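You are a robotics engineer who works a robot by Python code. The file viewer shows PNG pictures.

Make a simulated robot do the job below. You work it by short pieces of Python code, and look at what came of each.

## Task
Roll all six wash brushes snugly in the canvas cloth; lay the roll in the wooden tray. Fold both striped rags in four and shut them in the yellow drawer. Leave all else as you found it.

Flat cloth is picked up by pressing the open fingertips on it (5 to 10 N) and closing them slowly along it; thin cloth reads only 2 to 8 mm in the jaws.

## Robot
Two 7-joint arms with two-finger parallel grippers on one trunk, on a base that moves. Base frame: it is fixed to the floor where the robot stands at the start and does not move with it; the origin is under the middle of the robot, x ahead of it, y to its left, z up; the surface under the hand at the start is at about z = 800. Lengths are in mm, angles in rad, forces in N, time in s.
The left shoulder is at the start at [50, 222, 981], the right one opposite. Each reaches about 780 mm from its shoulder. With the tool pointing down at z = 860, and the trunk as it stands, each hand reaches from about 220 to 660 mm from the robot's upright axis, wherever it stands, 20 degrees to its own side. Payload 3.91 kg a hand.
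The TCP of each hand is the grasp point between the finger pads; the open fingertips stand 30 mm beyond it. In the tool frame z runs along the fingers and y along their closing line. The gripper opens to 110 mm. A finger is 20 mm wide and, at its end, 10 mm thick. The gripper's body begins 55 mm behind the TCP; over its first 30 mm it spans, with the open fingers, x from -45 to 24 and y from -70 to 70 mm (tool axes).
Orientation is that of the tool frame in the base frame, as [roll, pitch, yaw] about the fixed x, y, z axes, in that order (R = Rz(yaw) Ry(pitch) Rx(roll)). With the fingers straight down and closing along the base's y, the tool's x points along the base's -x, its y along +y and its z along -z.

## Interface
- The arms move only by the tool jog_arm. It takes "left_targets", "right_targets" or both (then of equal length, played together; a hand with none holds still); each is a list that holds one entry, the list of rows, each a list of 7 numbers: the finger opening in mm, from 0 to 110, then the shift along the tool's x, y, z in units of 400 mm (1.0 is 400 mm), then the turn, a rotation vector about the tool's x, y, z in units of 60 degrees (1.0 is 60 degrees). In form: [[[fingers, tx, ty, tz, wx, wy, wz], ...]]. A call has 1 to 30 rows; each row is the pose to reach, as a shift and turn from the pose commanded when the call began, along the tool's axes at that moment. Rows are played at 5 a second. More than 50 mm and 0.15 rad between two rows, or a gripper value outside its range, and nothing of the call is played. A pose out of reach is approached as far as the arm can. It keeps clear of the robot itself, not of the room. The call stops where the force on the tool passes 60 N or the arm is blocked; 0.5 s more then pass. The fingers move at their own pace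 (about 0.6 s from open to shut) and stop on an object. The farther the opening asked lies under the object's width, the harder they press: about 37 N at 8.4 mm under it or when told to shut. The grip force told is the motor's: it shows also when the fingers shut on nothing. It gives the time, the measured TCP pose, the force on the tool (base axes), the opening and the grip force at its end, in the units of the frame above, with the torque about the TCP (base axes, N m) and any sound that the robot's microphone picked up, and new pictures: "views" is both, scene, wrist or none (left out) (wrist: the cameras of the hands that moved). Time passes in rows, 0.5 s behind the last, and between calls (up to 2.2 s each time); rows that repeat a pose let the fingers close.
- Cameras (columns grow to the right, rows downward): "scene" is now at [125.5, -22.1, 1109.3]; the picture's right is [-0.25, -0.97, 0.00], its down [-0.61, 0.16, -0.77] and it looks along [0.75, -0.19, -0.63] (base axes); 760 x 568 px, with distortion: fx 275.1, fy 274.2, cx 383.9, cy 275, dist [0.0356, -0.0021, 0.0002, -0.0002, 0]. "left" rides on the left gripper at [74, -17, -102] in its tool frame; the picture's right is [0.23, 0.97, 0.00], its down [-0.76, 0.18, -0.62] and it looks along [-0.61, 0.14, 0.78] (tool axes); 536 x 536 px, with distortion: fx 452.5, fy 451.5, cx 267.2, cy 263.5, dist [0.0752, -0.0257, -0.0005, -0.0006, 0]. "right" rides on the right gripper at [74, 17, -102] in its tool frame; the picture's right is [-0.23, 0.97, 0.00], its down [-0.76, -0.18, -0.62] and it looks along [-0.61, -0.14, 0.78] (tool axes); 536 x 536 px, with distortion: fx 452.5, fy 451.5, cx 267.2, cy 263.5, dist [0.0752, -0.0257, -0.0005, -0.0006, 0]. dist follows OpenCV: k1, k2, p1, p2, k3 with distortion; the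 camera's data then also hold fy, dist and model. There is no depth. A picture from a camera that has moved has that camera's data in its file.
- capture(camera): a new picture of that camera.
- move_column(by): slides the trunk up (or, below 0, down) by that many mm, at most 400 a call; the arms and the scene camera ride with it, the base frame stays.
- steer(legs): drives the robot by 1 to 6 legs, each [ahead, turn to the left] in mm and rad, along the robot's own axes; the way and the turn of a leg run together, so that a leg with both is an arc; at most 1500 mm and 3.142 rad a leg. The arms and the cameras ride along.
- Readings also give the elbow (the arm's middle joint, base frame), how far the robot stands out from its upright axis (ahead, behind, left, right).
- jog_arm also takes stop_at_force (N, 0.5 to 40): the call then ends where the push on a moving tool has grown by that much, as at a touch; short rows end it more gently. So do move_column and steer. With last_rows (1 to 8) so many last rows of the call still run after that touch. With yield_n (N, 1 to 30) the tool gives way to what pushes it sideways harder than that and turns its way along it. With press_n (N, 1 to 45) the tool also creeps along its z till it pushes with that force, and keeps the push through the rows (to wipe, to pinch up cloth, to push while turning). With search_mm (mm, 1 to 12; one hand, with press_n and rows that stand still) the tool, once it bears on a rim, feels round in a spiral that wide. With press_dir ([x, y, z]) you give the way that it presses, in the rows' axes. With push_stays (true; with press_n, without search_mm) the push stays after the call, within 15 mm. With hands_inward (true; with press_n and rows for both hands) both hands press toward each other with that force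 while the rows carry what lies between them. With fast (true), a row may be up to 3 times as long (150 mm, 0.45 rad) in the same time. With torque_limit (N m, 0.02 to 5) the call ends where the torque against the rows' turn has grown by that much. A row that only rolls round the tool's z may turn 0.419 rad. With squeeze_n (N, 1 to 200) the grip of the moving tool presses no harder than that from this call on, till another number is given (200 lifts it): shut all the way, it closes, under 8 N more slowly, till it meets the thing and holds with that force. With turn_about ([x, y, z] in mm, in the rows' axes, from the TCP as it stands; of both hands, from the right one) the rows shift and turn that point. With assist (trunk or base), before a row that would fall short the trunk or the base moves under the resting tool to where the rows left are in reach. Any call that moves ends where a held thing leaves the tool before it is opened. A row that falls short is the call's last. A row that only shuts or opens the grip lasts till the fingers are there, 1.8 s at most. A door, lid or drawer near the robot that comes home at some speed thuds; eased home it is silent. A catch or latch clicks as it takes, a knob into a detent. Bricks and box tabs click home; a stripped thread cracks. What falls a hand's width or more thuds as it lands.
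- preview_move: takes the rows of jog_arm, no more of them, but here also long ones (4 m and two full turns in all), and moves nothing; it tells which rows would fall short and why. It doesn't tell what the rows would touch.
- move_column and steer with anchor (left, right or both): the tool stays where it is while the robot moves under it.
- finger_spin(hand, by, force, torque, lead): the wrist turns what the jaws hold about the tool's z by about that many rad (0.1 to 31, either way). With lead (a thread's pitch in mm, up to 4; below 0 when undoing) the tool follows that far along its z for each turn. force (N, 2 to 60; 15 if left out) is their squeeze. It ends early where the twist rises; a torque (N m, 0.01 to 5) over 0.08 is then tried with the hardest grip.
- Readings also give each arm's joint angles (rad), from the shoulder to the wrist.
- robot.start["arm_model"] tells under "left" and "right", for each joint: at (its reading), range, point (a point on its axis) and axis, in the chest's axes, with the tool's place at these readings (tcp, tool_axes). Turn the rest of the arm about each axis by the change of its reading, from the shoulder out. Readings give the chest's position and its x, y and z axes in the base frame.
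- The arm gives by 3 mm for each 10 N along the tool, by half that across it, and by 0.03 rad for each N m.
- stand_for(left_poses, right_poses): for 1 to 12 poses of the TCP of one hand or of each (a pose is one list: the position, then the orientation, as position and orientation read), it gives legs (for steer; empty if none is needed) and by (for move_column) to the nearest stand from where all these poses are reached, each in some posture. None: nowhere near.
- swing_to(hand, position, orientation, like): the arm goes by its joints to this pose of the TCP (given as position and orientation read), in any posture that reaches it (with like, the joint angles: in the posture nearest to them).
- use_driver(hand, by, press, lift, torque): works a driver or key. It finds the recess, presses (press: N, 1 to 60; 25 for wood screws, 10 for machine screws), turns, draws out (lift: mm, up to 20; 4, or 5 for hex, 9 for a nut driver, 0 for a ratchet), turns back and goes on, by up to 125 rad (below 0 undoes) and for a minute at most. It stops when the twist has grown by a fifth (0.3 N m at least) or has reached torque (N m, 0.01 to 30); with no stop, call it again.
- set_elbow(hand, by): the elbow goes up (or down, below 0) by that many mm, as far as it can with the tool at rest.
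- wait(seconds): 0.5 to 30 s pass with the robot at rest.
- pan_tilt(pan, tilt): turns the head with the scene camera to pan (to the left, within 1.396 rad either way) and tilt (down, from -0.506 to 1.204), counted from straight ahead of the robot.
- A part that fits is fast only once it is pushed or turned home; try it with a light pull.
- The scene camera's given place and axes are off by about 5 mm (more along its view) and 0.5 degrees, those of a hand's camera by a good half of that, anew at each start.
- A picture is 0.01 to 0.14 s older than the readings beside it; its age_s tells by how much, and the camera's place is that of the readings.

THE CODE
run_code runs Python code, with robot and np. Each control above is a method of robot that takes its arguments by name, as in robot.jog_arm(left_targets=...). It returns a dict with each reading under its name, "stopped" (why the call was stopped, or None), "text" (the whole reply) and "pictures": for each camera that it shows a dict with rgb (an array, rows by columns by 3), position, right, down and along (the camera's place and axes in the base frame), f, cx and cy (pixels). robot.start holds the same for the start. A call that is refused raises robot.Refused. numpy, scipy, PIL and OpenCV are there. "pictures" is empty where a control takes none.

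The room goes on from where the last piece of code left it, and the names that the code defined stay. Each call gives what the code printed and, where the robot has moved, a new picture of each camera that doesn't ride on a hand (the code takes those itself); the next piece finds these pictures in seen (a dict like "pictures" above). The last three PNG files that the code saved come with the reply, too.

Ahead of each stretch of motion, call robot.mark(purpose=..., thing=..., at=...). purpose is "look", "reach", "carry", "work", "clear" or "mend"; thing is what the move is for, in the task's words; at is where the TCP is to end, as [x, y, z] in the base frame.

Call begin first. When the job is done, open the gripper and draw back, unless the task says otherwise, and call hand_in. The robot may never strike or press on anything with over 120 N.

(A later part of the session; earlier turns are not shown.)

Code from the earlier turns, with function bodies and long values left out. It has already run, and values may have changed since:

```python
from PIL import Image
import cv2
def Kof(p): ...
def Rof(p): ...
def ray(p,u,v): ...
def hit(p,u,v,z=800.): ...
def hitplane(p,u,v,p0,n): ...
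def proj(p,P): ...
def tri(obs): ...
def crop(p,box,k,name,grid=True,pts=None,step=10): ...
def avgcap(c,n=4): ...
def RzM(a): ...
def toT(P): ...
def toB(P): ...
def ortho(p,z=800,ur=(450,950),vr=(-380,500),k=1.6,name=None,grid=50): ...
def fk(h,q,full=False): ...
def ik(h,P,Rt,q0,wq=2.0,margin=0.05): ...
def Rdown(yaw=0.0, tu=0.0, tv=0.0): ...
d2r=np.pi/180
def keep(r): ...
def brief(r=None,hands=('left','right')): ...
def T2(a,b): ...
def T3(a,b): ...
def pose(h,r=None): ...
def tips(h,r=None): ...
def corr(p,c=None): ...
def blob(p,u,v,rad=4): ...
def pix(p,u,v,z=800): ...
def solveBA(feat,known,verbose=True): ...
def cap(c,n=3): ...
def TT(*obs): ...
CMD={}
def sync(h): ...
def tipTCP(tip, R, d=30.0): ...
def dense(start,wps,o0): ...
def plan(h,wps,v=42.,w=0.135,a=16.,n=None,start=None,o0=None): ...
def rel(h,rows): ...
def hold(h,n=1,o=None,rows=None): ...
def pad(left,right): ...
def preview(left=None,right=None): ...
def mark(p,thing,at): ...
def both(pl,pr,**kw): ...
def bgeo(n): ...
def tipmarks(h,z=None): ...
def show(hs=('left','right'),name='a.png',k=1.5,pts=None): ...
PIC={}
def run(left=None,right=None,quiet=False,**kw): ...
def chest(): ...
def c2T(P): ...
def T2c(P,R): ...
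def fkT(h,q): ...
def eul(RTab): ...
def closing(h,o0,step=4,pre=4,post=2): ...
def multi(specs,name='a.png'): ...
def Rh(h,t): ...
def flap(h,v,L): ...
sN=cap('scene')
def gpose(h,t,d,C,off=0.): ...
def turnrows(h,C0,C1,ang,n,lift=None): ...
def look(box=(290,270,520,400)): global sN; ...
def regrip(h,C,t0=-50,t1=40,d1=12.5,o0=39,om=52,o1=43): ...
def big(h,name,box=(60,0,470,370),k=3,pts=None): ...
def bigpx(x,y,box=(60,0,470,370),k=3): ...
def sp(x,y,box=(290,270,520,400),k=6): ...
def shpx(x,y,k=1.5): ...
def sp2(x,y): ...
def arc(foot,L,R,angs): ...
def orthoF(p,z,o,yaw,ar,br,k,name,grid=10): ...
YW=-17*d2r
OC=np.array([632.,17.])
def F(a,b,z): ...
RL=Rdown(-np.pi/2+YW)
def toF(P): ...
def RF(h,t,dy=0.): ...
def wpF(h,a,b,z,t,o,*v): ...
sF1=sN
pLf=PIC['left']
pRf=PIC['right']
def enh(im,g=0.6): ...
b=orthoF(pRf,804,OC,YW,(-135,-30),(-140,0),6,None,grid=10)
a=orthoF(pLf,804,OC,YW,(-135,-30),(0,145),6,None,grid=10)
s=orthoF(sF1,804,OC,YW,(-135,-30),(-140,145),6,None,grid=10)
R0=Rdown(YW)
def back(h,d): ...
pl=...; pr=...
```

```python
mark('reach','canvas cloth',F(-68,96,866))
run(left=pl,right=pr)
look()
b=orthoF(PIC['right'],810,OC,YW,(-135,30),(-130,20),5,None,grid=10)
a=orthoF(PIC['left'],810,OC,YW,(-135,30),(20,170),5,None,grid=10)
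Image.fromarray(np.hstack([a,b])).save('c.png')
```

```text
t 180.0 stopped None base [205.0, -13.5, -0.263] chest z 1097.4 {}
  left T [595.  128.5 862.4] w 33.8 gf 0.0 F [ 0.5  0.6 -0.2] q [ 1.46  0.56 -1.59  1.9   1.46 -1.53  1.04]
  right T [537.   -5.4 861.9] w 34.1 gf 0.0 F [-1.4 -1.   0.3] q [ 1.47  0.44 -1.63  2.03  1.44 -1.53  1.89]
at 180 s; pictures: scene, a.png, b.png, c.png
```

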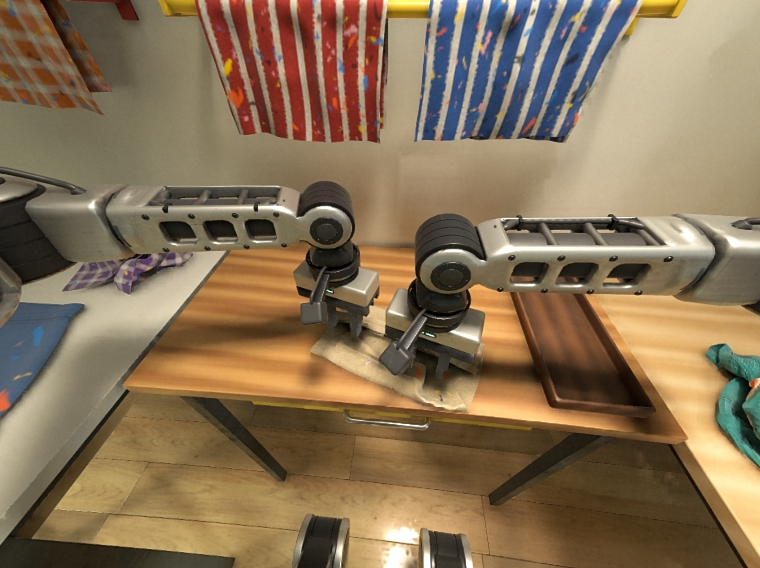

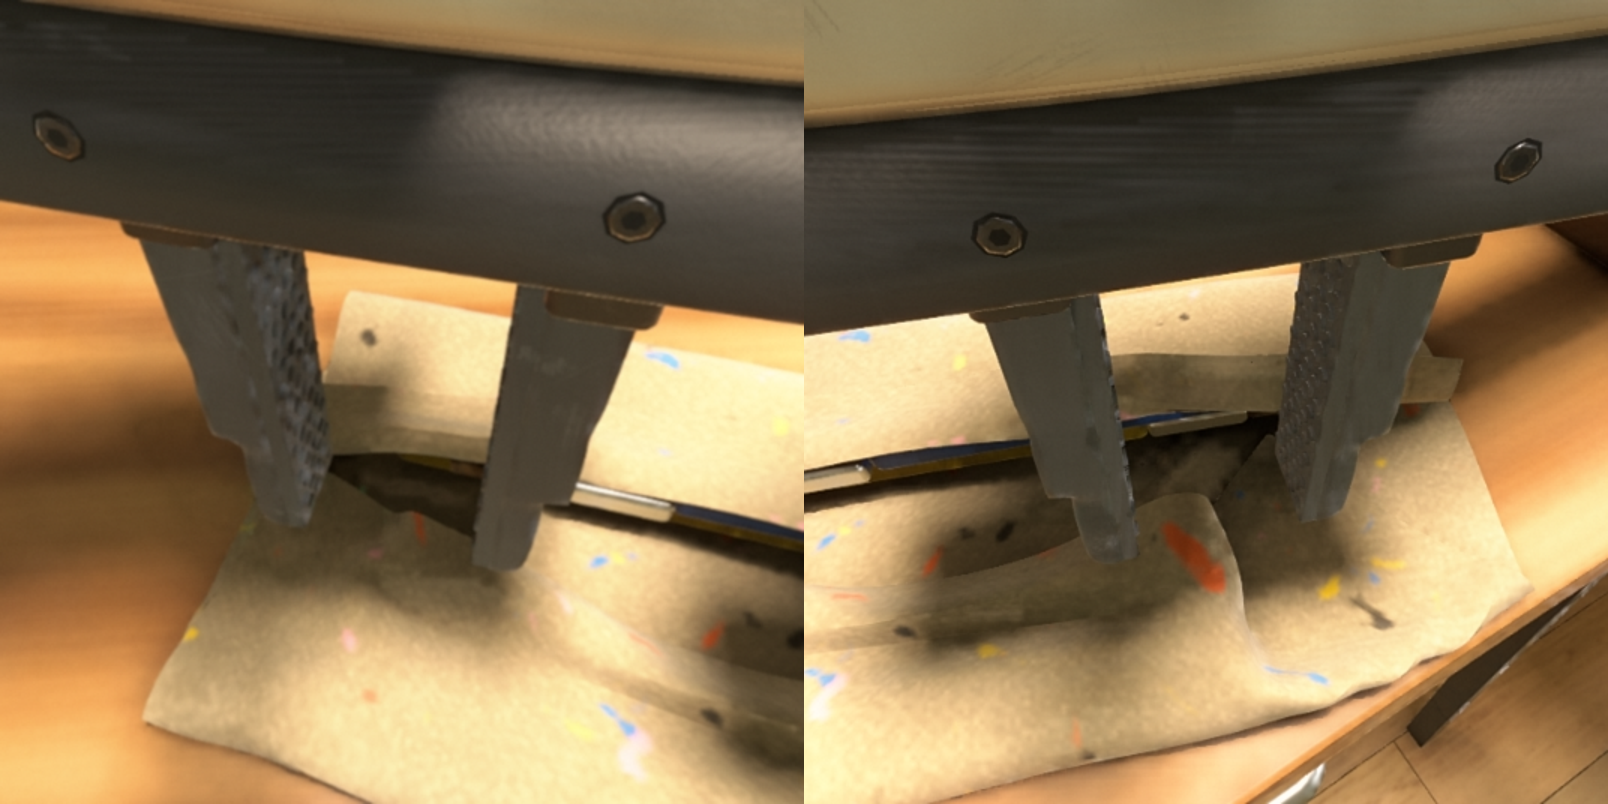

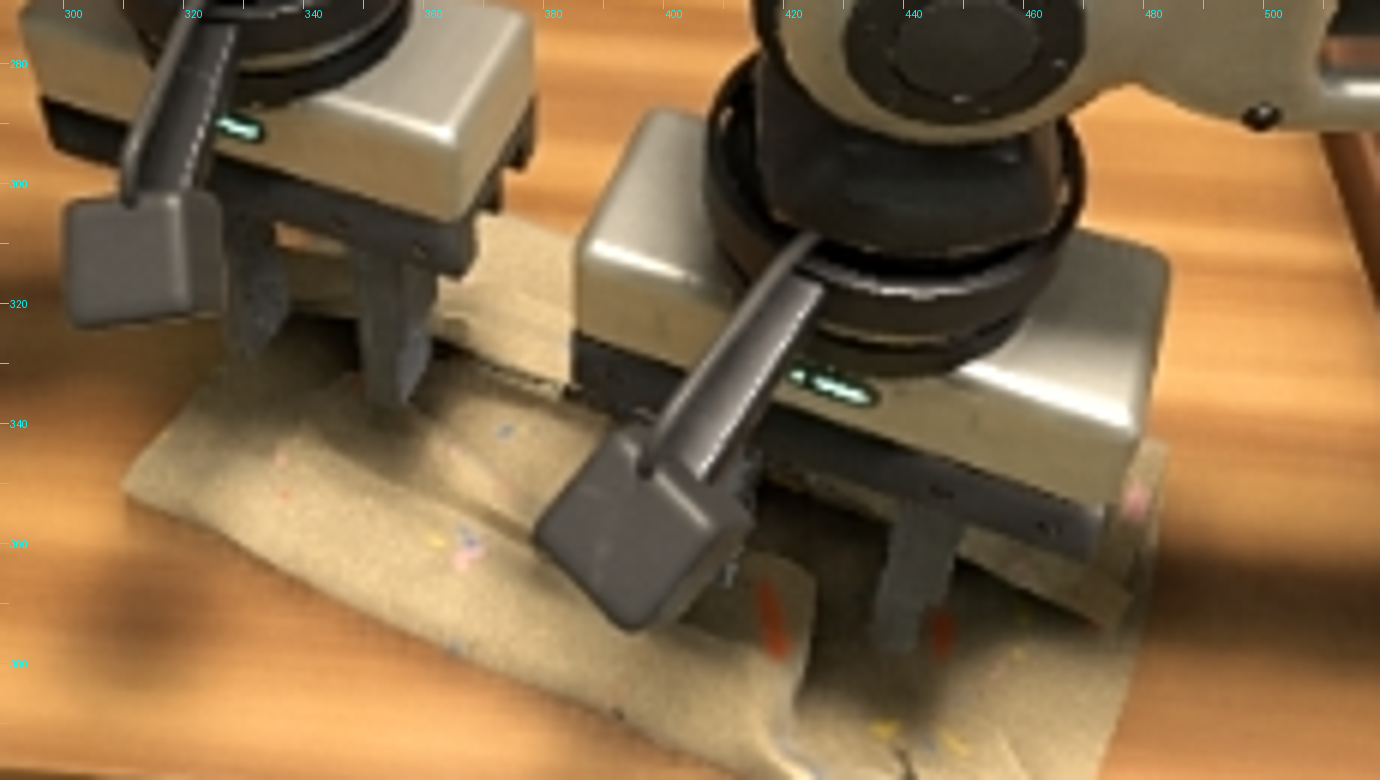

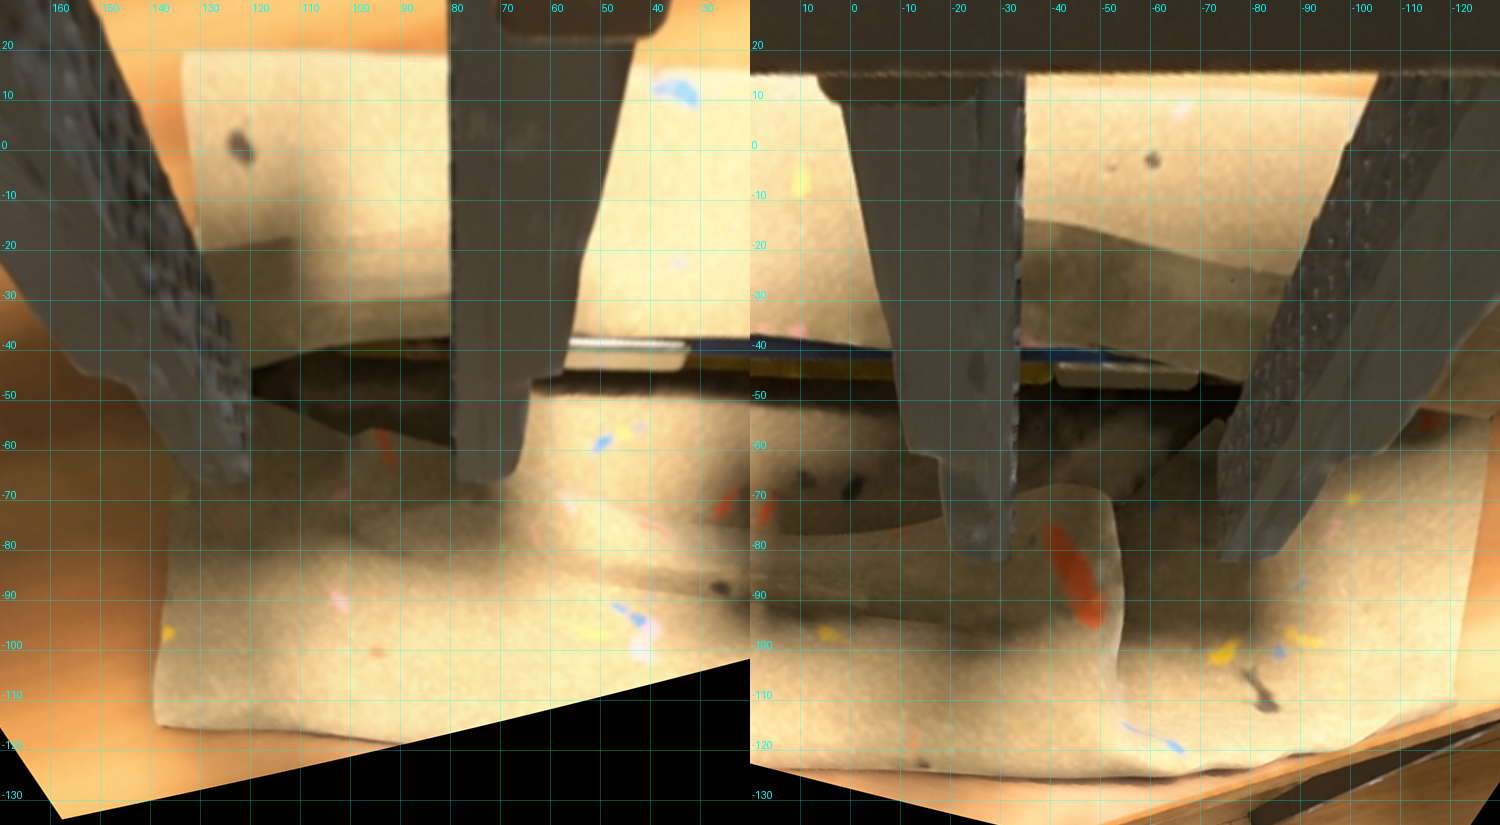

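```python
pl2=PIC['left']; pr2=PIC['right']; s2=sN
def tF(*obs):
    X,e=TT(*obs); return toF(X),e
for nm,a,b in [('or top',(417,514),(520,528)),('or bot',(423,541),(540,500)),('pink1',(376,553),(572,548)),('pink2',(348,637),(683,533)),('or2',(369,695),(742,466)),('blue main',(597,562),(561,388))]:
    print(nm,tF((pl2,*shpx(*a)),(pLf,*shpx(*b))))
for nm,a,b in [('red top',(1166-804,524),(763,580)),('red bot',(1220-804,590),(783,655)),('yel',(1328-804,587),(885,728))]:
    print(nm,tF((pr2,*shpx(*a)),(s2,*sp(*b))))
for nm,a,b in [('yel',(1328-804,587),(884-804,441)),('blk',(1382-804,622),(815-804,459)),('corner',(1270-804,436),(1092-804,493)),('blue',(1239-804,495),(1026-804,429))]:
    print(nm,tF((pr2,*shpx(*a)),(pRf,*shpx(*b))))
print('blk pleat',tF((pl2,*shpx(711,716)),(pr2,*shpx(904-804,632))))
print('blk main',tF((pl2,*shpx(749,620)),(pr2,*shpx(968-804,533))))
print('orange main',tF((pl2,*shpx(712,636)),(pr2,*shpx(933-804,560))))
print('pink ridge',tF((pl2,*shpx(650,647)),(pr2,*shpx(850-804,597))))
def rot(p,box,k):
    im=Image.fromarray(p['rgb']).rotate(180).crop(box); im=im.resize((im.width*k,im.height*k),Image.BICUBIC); return enh(im)
Image.fromarray(np.hstack([rot(pl2,(130,270,430,500),3),rot(pr2,(130,240,430,470),3)])).save('a.png')
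```

```text
or top (array([-55.9,  94.4, 811.2]), array([0.9, 0.9]))
or bot (array([-63.6,  91.3, 814.3]), array([1.6, 1.6]))
pink1 (array([-68.7, 101.5, 811.3]), array([0.6, 0.6]))
pink2 (array([-89.3, 102.5, 810.7]), array([0.6, 0.6]))
or2 (array([-100.5,   94.5,  813.6]), array([0.7, 0.7]))
blue main (array([-53.9,  48.5, 802. ]), array([0.5, 0.5]))
red top (array([-89.2, -38.3, 835.6]), array([0.1, 0.1]))
red bot (array([-100.3,  -47.6,  823.1]), array([0.4, 0.4]))
yel (array([-98. , -76.1, 803.4]), array([0.4, 0.4]))
yel (array([-97.2, -76.9, 801.1]), array([0.3, 0.3]))
blk (array([-108.8,  -86. ,  802.7]), array([0.3, 0.3]))
corner (array([-49.4, -75.9, 802.8]), array([0.1, 0.1]))
blue (array([-65.9, -62.1, 801.6]), array([0.2, 0.2]))
blk pleat (array([-85.6,  24.1, 804.6]), array([0.1, 0.1]))
blk main (array([-58.3,  11.5, 797.1]), array([0.1, 0.1]))
orange main (array([-64.5,  20.2, 797.3]), array([0.2, 0.2]))
pink ridge (array([-74.1,  36.5, 805.3]), array([0.1, 0.1]))
at 180 s; pictures: a.png
```

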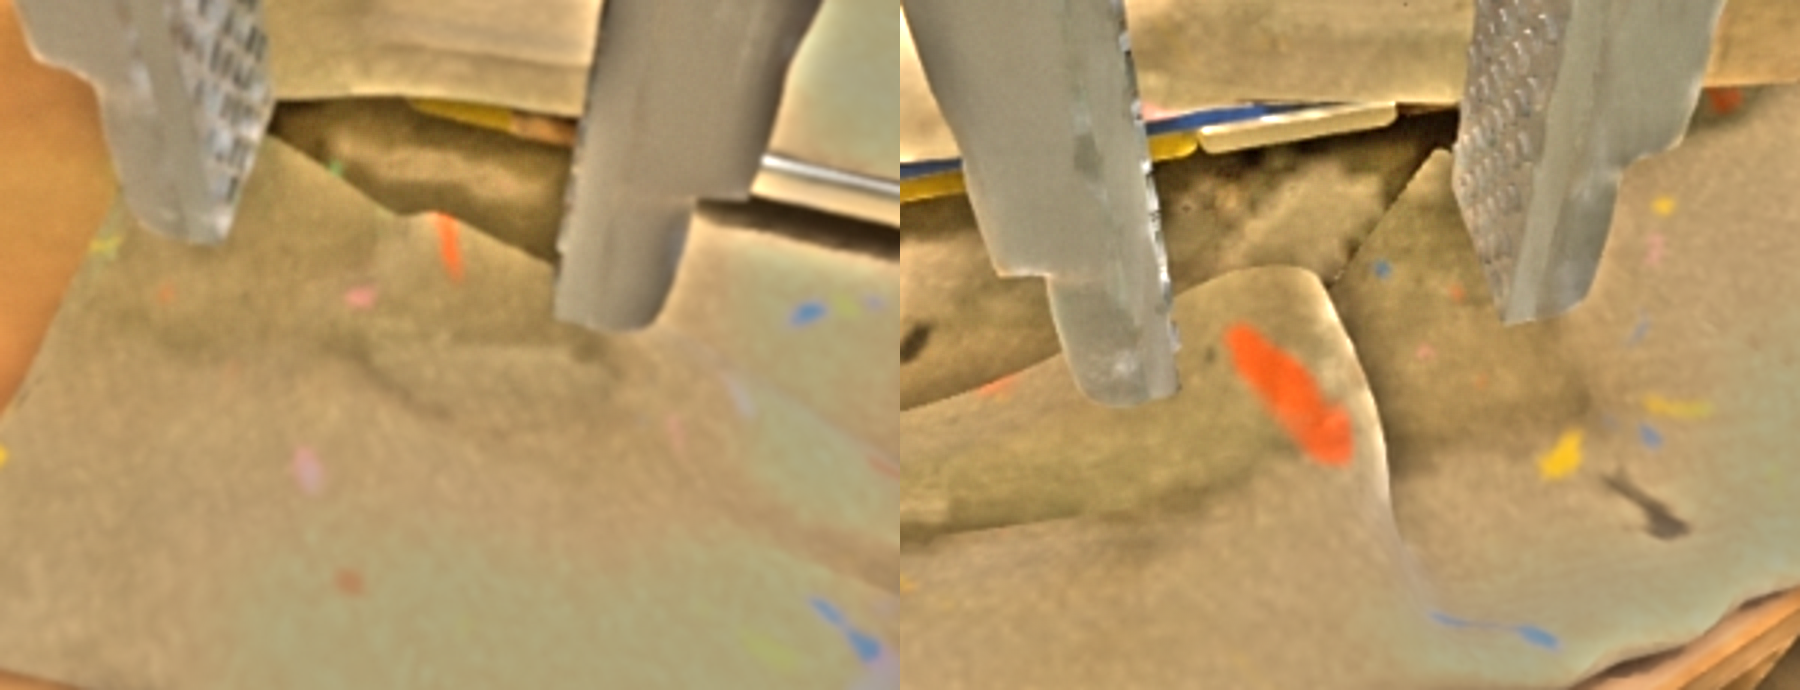

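```python
sync('left'); sync('right')
pl,pr=both([(F(-69,91,848),R0,52),(F(-69,91,833.4),R0,52,7)],[(F(-86,-44,850),R0,36),(F(-86,-43,837),R0,36,7)],v=10)
mark('reach','canvas cloth',F(-69,91,833.4))
run(left=pl,right=pr)
show()
```

```text
t 181.4 stopped None base [205.0, -13.5, -0.263] chest z 1097.4 {}
  left T [592.5 124.2 833.4] w 51.8 gf 0.1 F [ 1.1 -0.2  1.7] q [ 1.4   0.55 -1.62  1.89  1.38 -1.49  1.06]
  right T [537.6   1.5 837.1] w 37.2 gf 0.0 F [-0.  -0.3  0.3] q [ 1.42  0.42 -1.66  2.    1.38 -1.49  1.88]
at 181 s; pictures: scene, a.png
```

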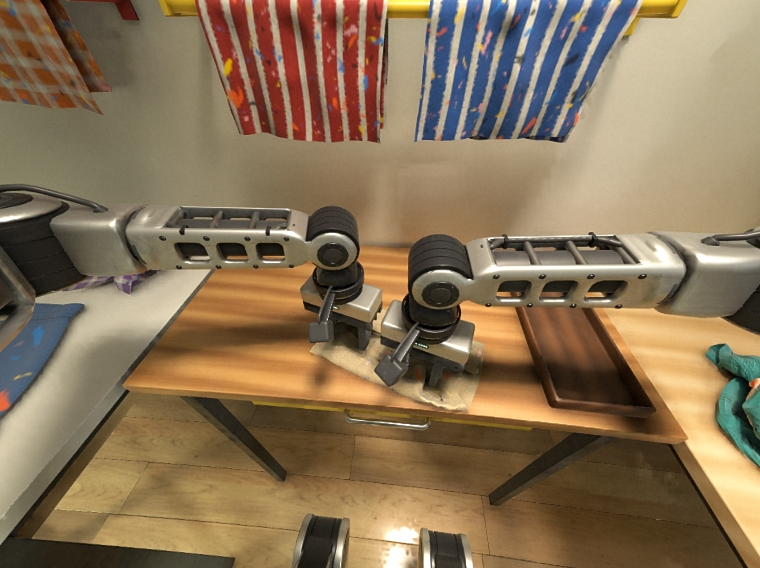

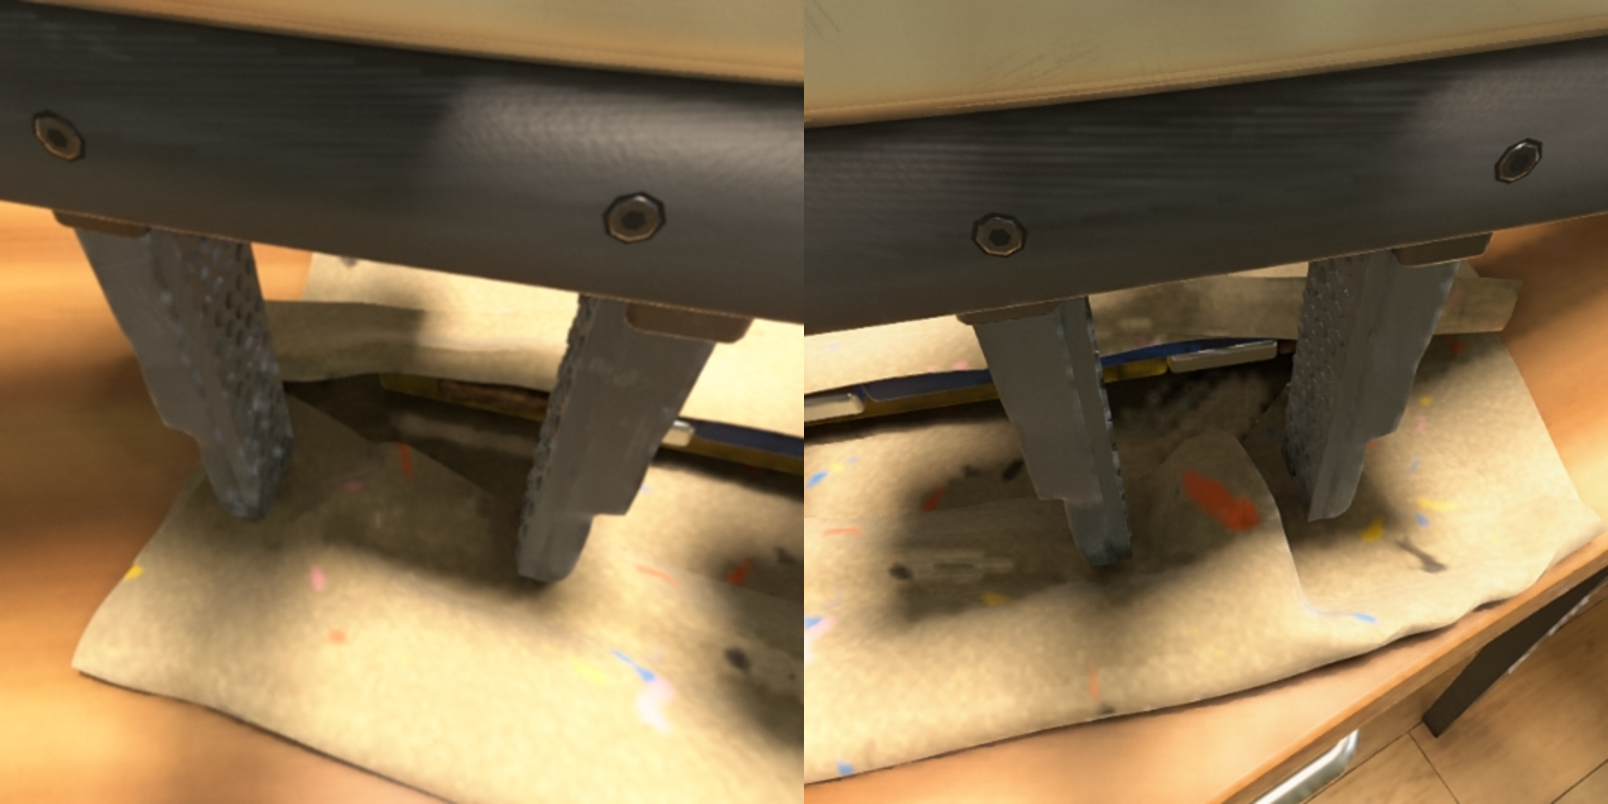

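```python
run(left=hold('left',1,0),right=hold('right',1,0),squeeze_n=20)
show()
```

```text
t 186.6 stopped None base [205.0, -13.5, -0.263] chest z 1097.4 {}
  left T [592.5 124.3 833.5] w 0.0 gf 0.0 F [ 1.  -0.6  0.8] q [ 1.4   0.55 -1.62  1.89  1.38 -1.48  1.06]
  right T [537.6   1.6 837.4] w 2.2 gf 19.0 F [-0.  -0.3  0.3] q [ 1.42  0.42 -1.66  2.    1.38 -1.49  1.88]
at 187 s; pictures: scene, a.png
```

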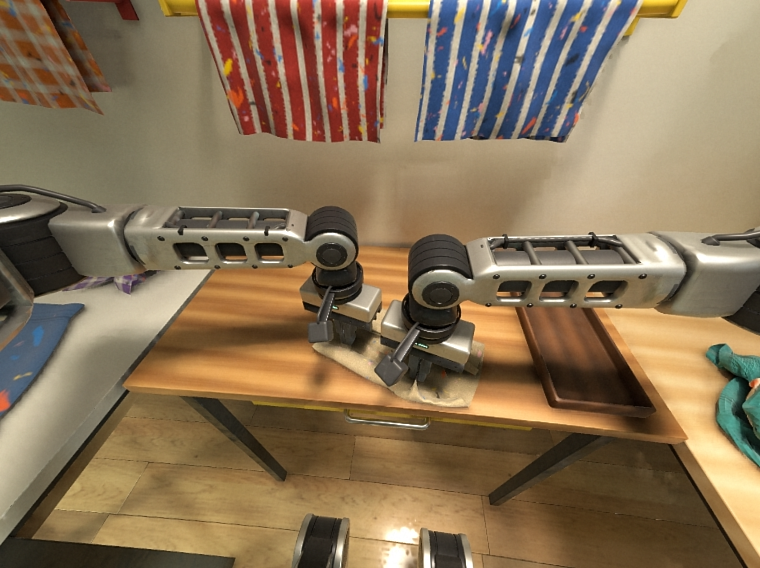

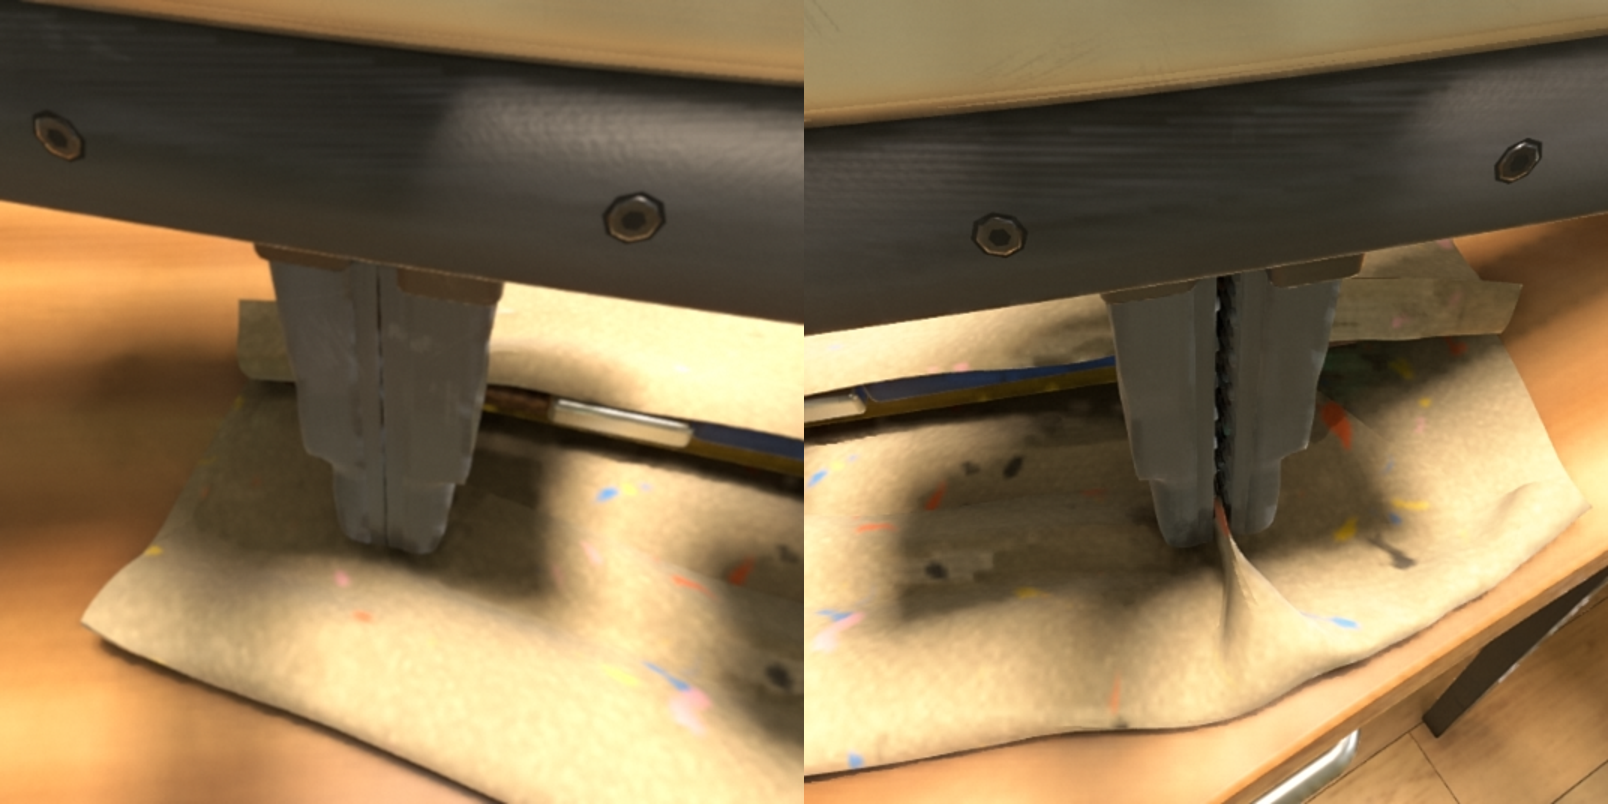

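```python
def R0F(t,tv=0.): return RzM(YW)@Rdown(0.,t*d2r,tv*d2r)
def wp0(a,b,z,t,o,*v):
    R=R0F(t); return (tipTCP(F(a,b,z),R),R,o,*v)
pl,pr=both([(F(-69,95,852),R0,0,20),(F(-66,125,890),RF('left',0,0.7),30),(F(-66,135,915),RL,30)],
           [wp0(-86,-43,815,0,0),wp0(-88,-48,860,8,0),wp0(-88,-55,905,15,0)])
preview(left=pl,right=pr)
mark('mend','canvas cloth',pr[-1][0])
run(left=pl,right=pr)
look()
```

```text
16 rows: every row is in reach
t 190.1 stopped None base [205.0, -13.5, -0.263] chest z 1096.1 {}
  left T [608.2 165.7 915.5] w 30.1 gf 0.0 F [ 0.4  0.  -0.5] q [ 1.58  0.67 -1.55  1.91  1.58 -1.59 -0.63]
  right T [524.8  -7.  934.8] w 2.2 gf 19.3 F [-0.4 -0.2 -0.6] q [ 1.65  0.39 -1.56  2.21  1.44 -1.69  2.1 ]
at 190 s; pictures: scene, a.png, b.png
```

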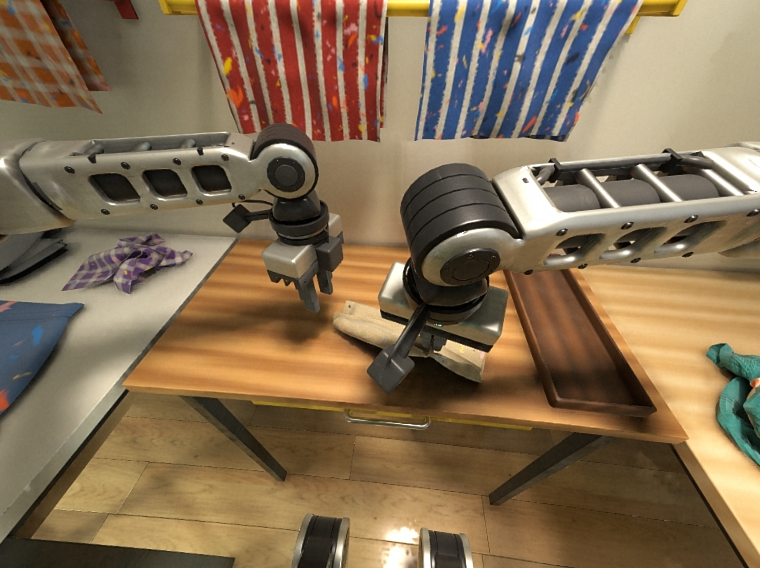

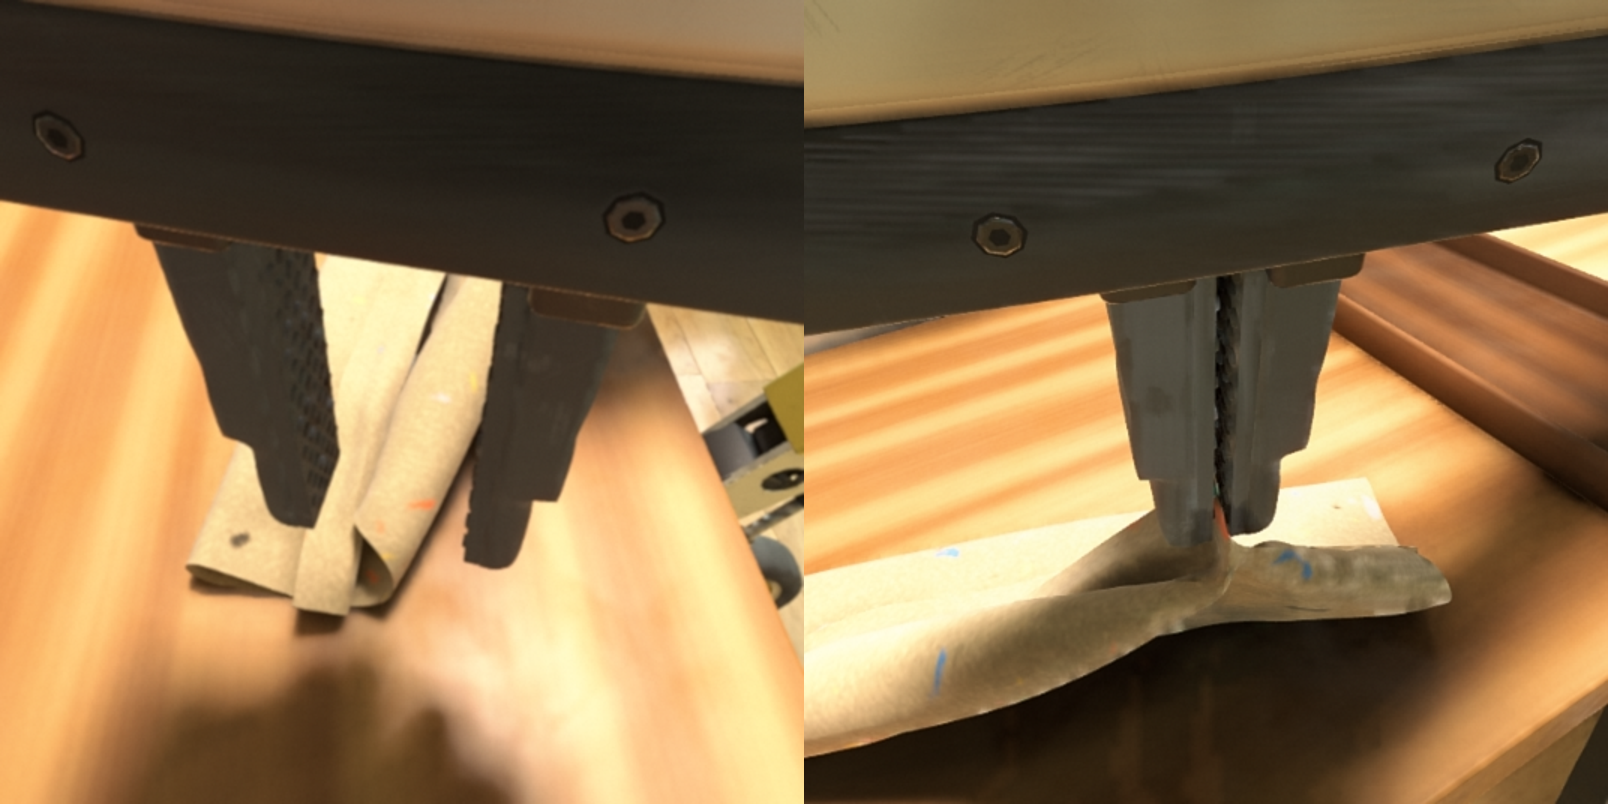

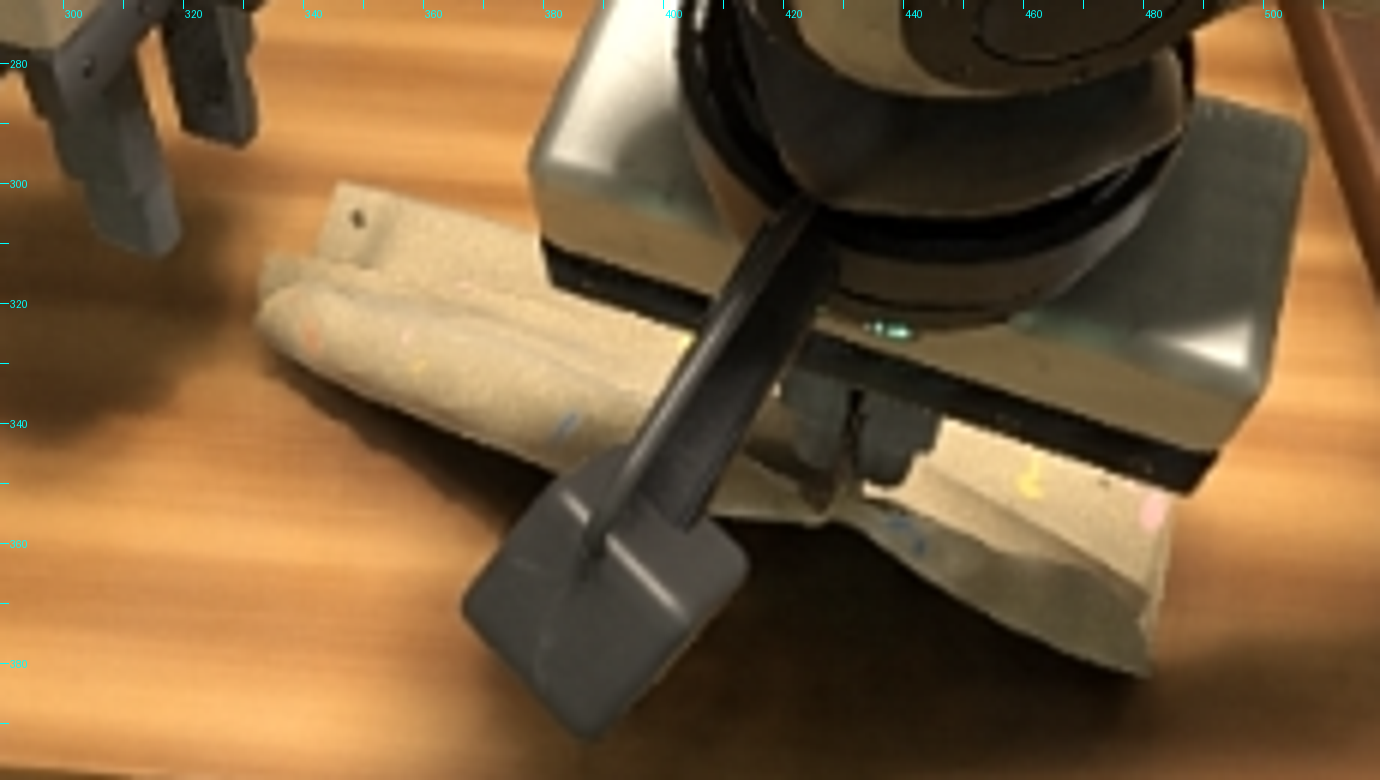

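```python
pr=plan('right',[wp0(-128,-50,892,5,0),wp0(-163,-45,856,-10,0)],v=18)
preview(right=pr)
mark('mend','canvas cloth',pr[-1][0])
run(right=pr)
look((290,280,520,450))
```

```text
6 rows: every row is in reach
t 191.9 stopped None base [205.0, -13.5, -0.263] chest z 1092.0 {}
  right T [467.8  19.9 886.2] w 2.2 gf 19.2 F [-0.7 -1.2  0.1] q [ 1.47  0.39 -1.54  2.14  1.64 -1.53  2.04]
at 192 s; pictures: scene, a.png, b.png
```

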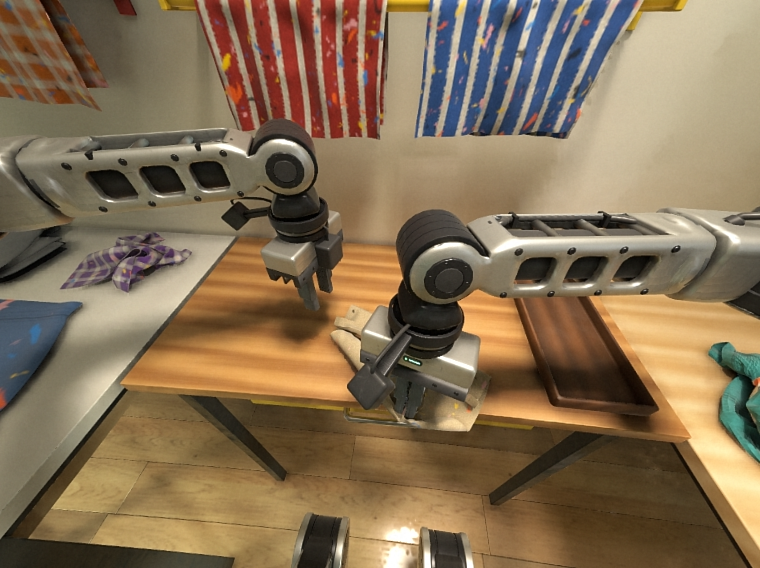

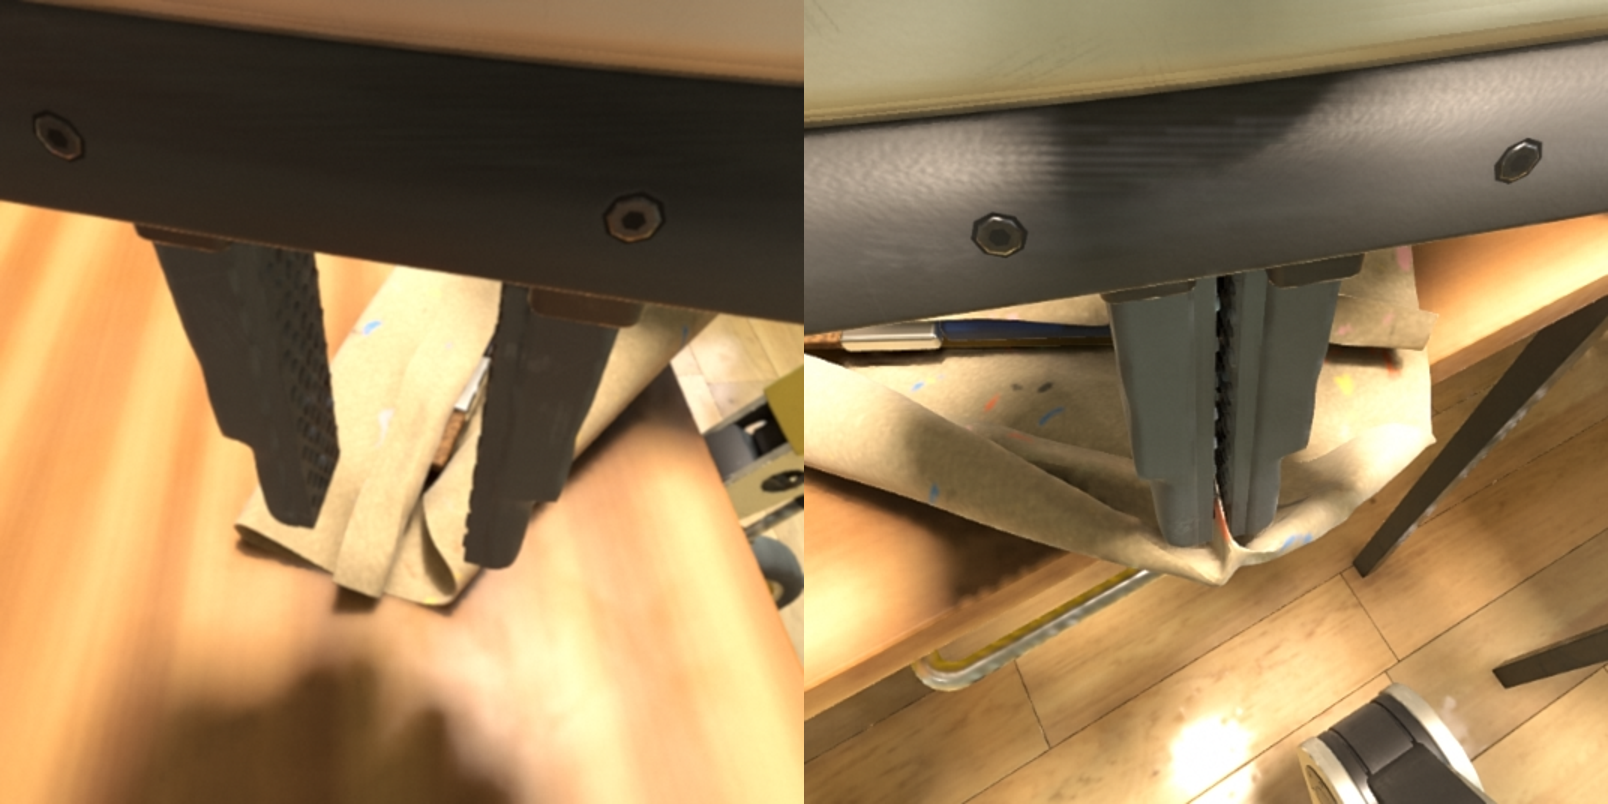

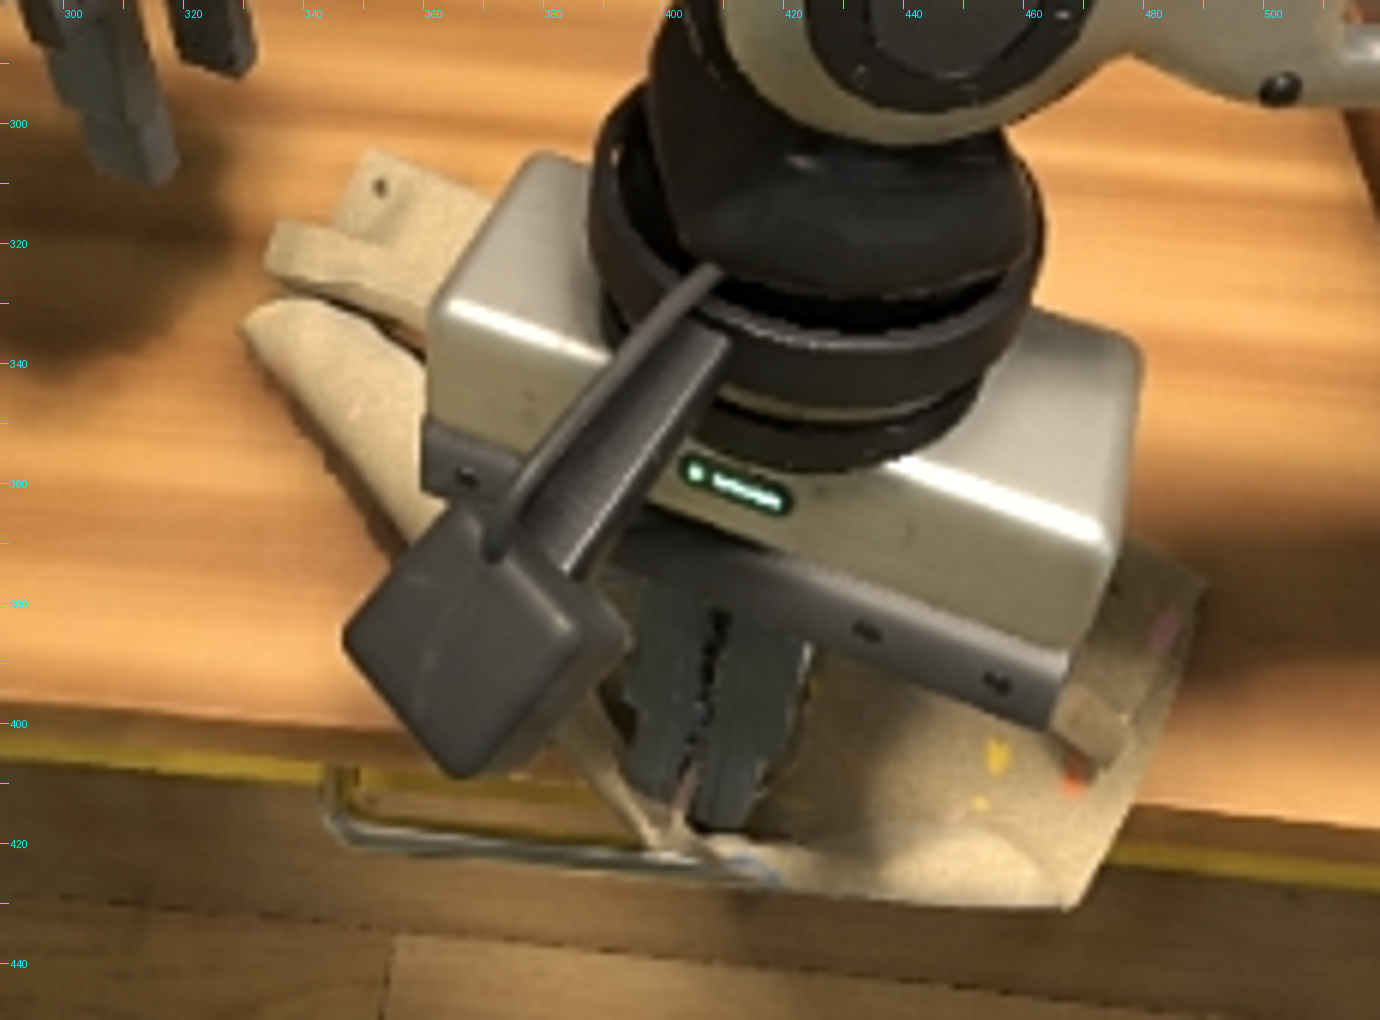

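```python
a=ortho(sN,815,(430,740),(-160,220),3,None,20) if False else None
orthoF(sN,812,OC,YW,(-200,40),(-170,170),4,'a.png',grid=20)
b=orthoF(PIC['right'],812,OC,YW,(-200,40),(-170,170),4,'b.png',grid=20)
b=orthoF(PIC['left'],812,OC,YW,(-200,40),(-170,170),4,'c.png',grid=20)
```

```text
at 192 s; pictures: a.png, b.png, c.png
```

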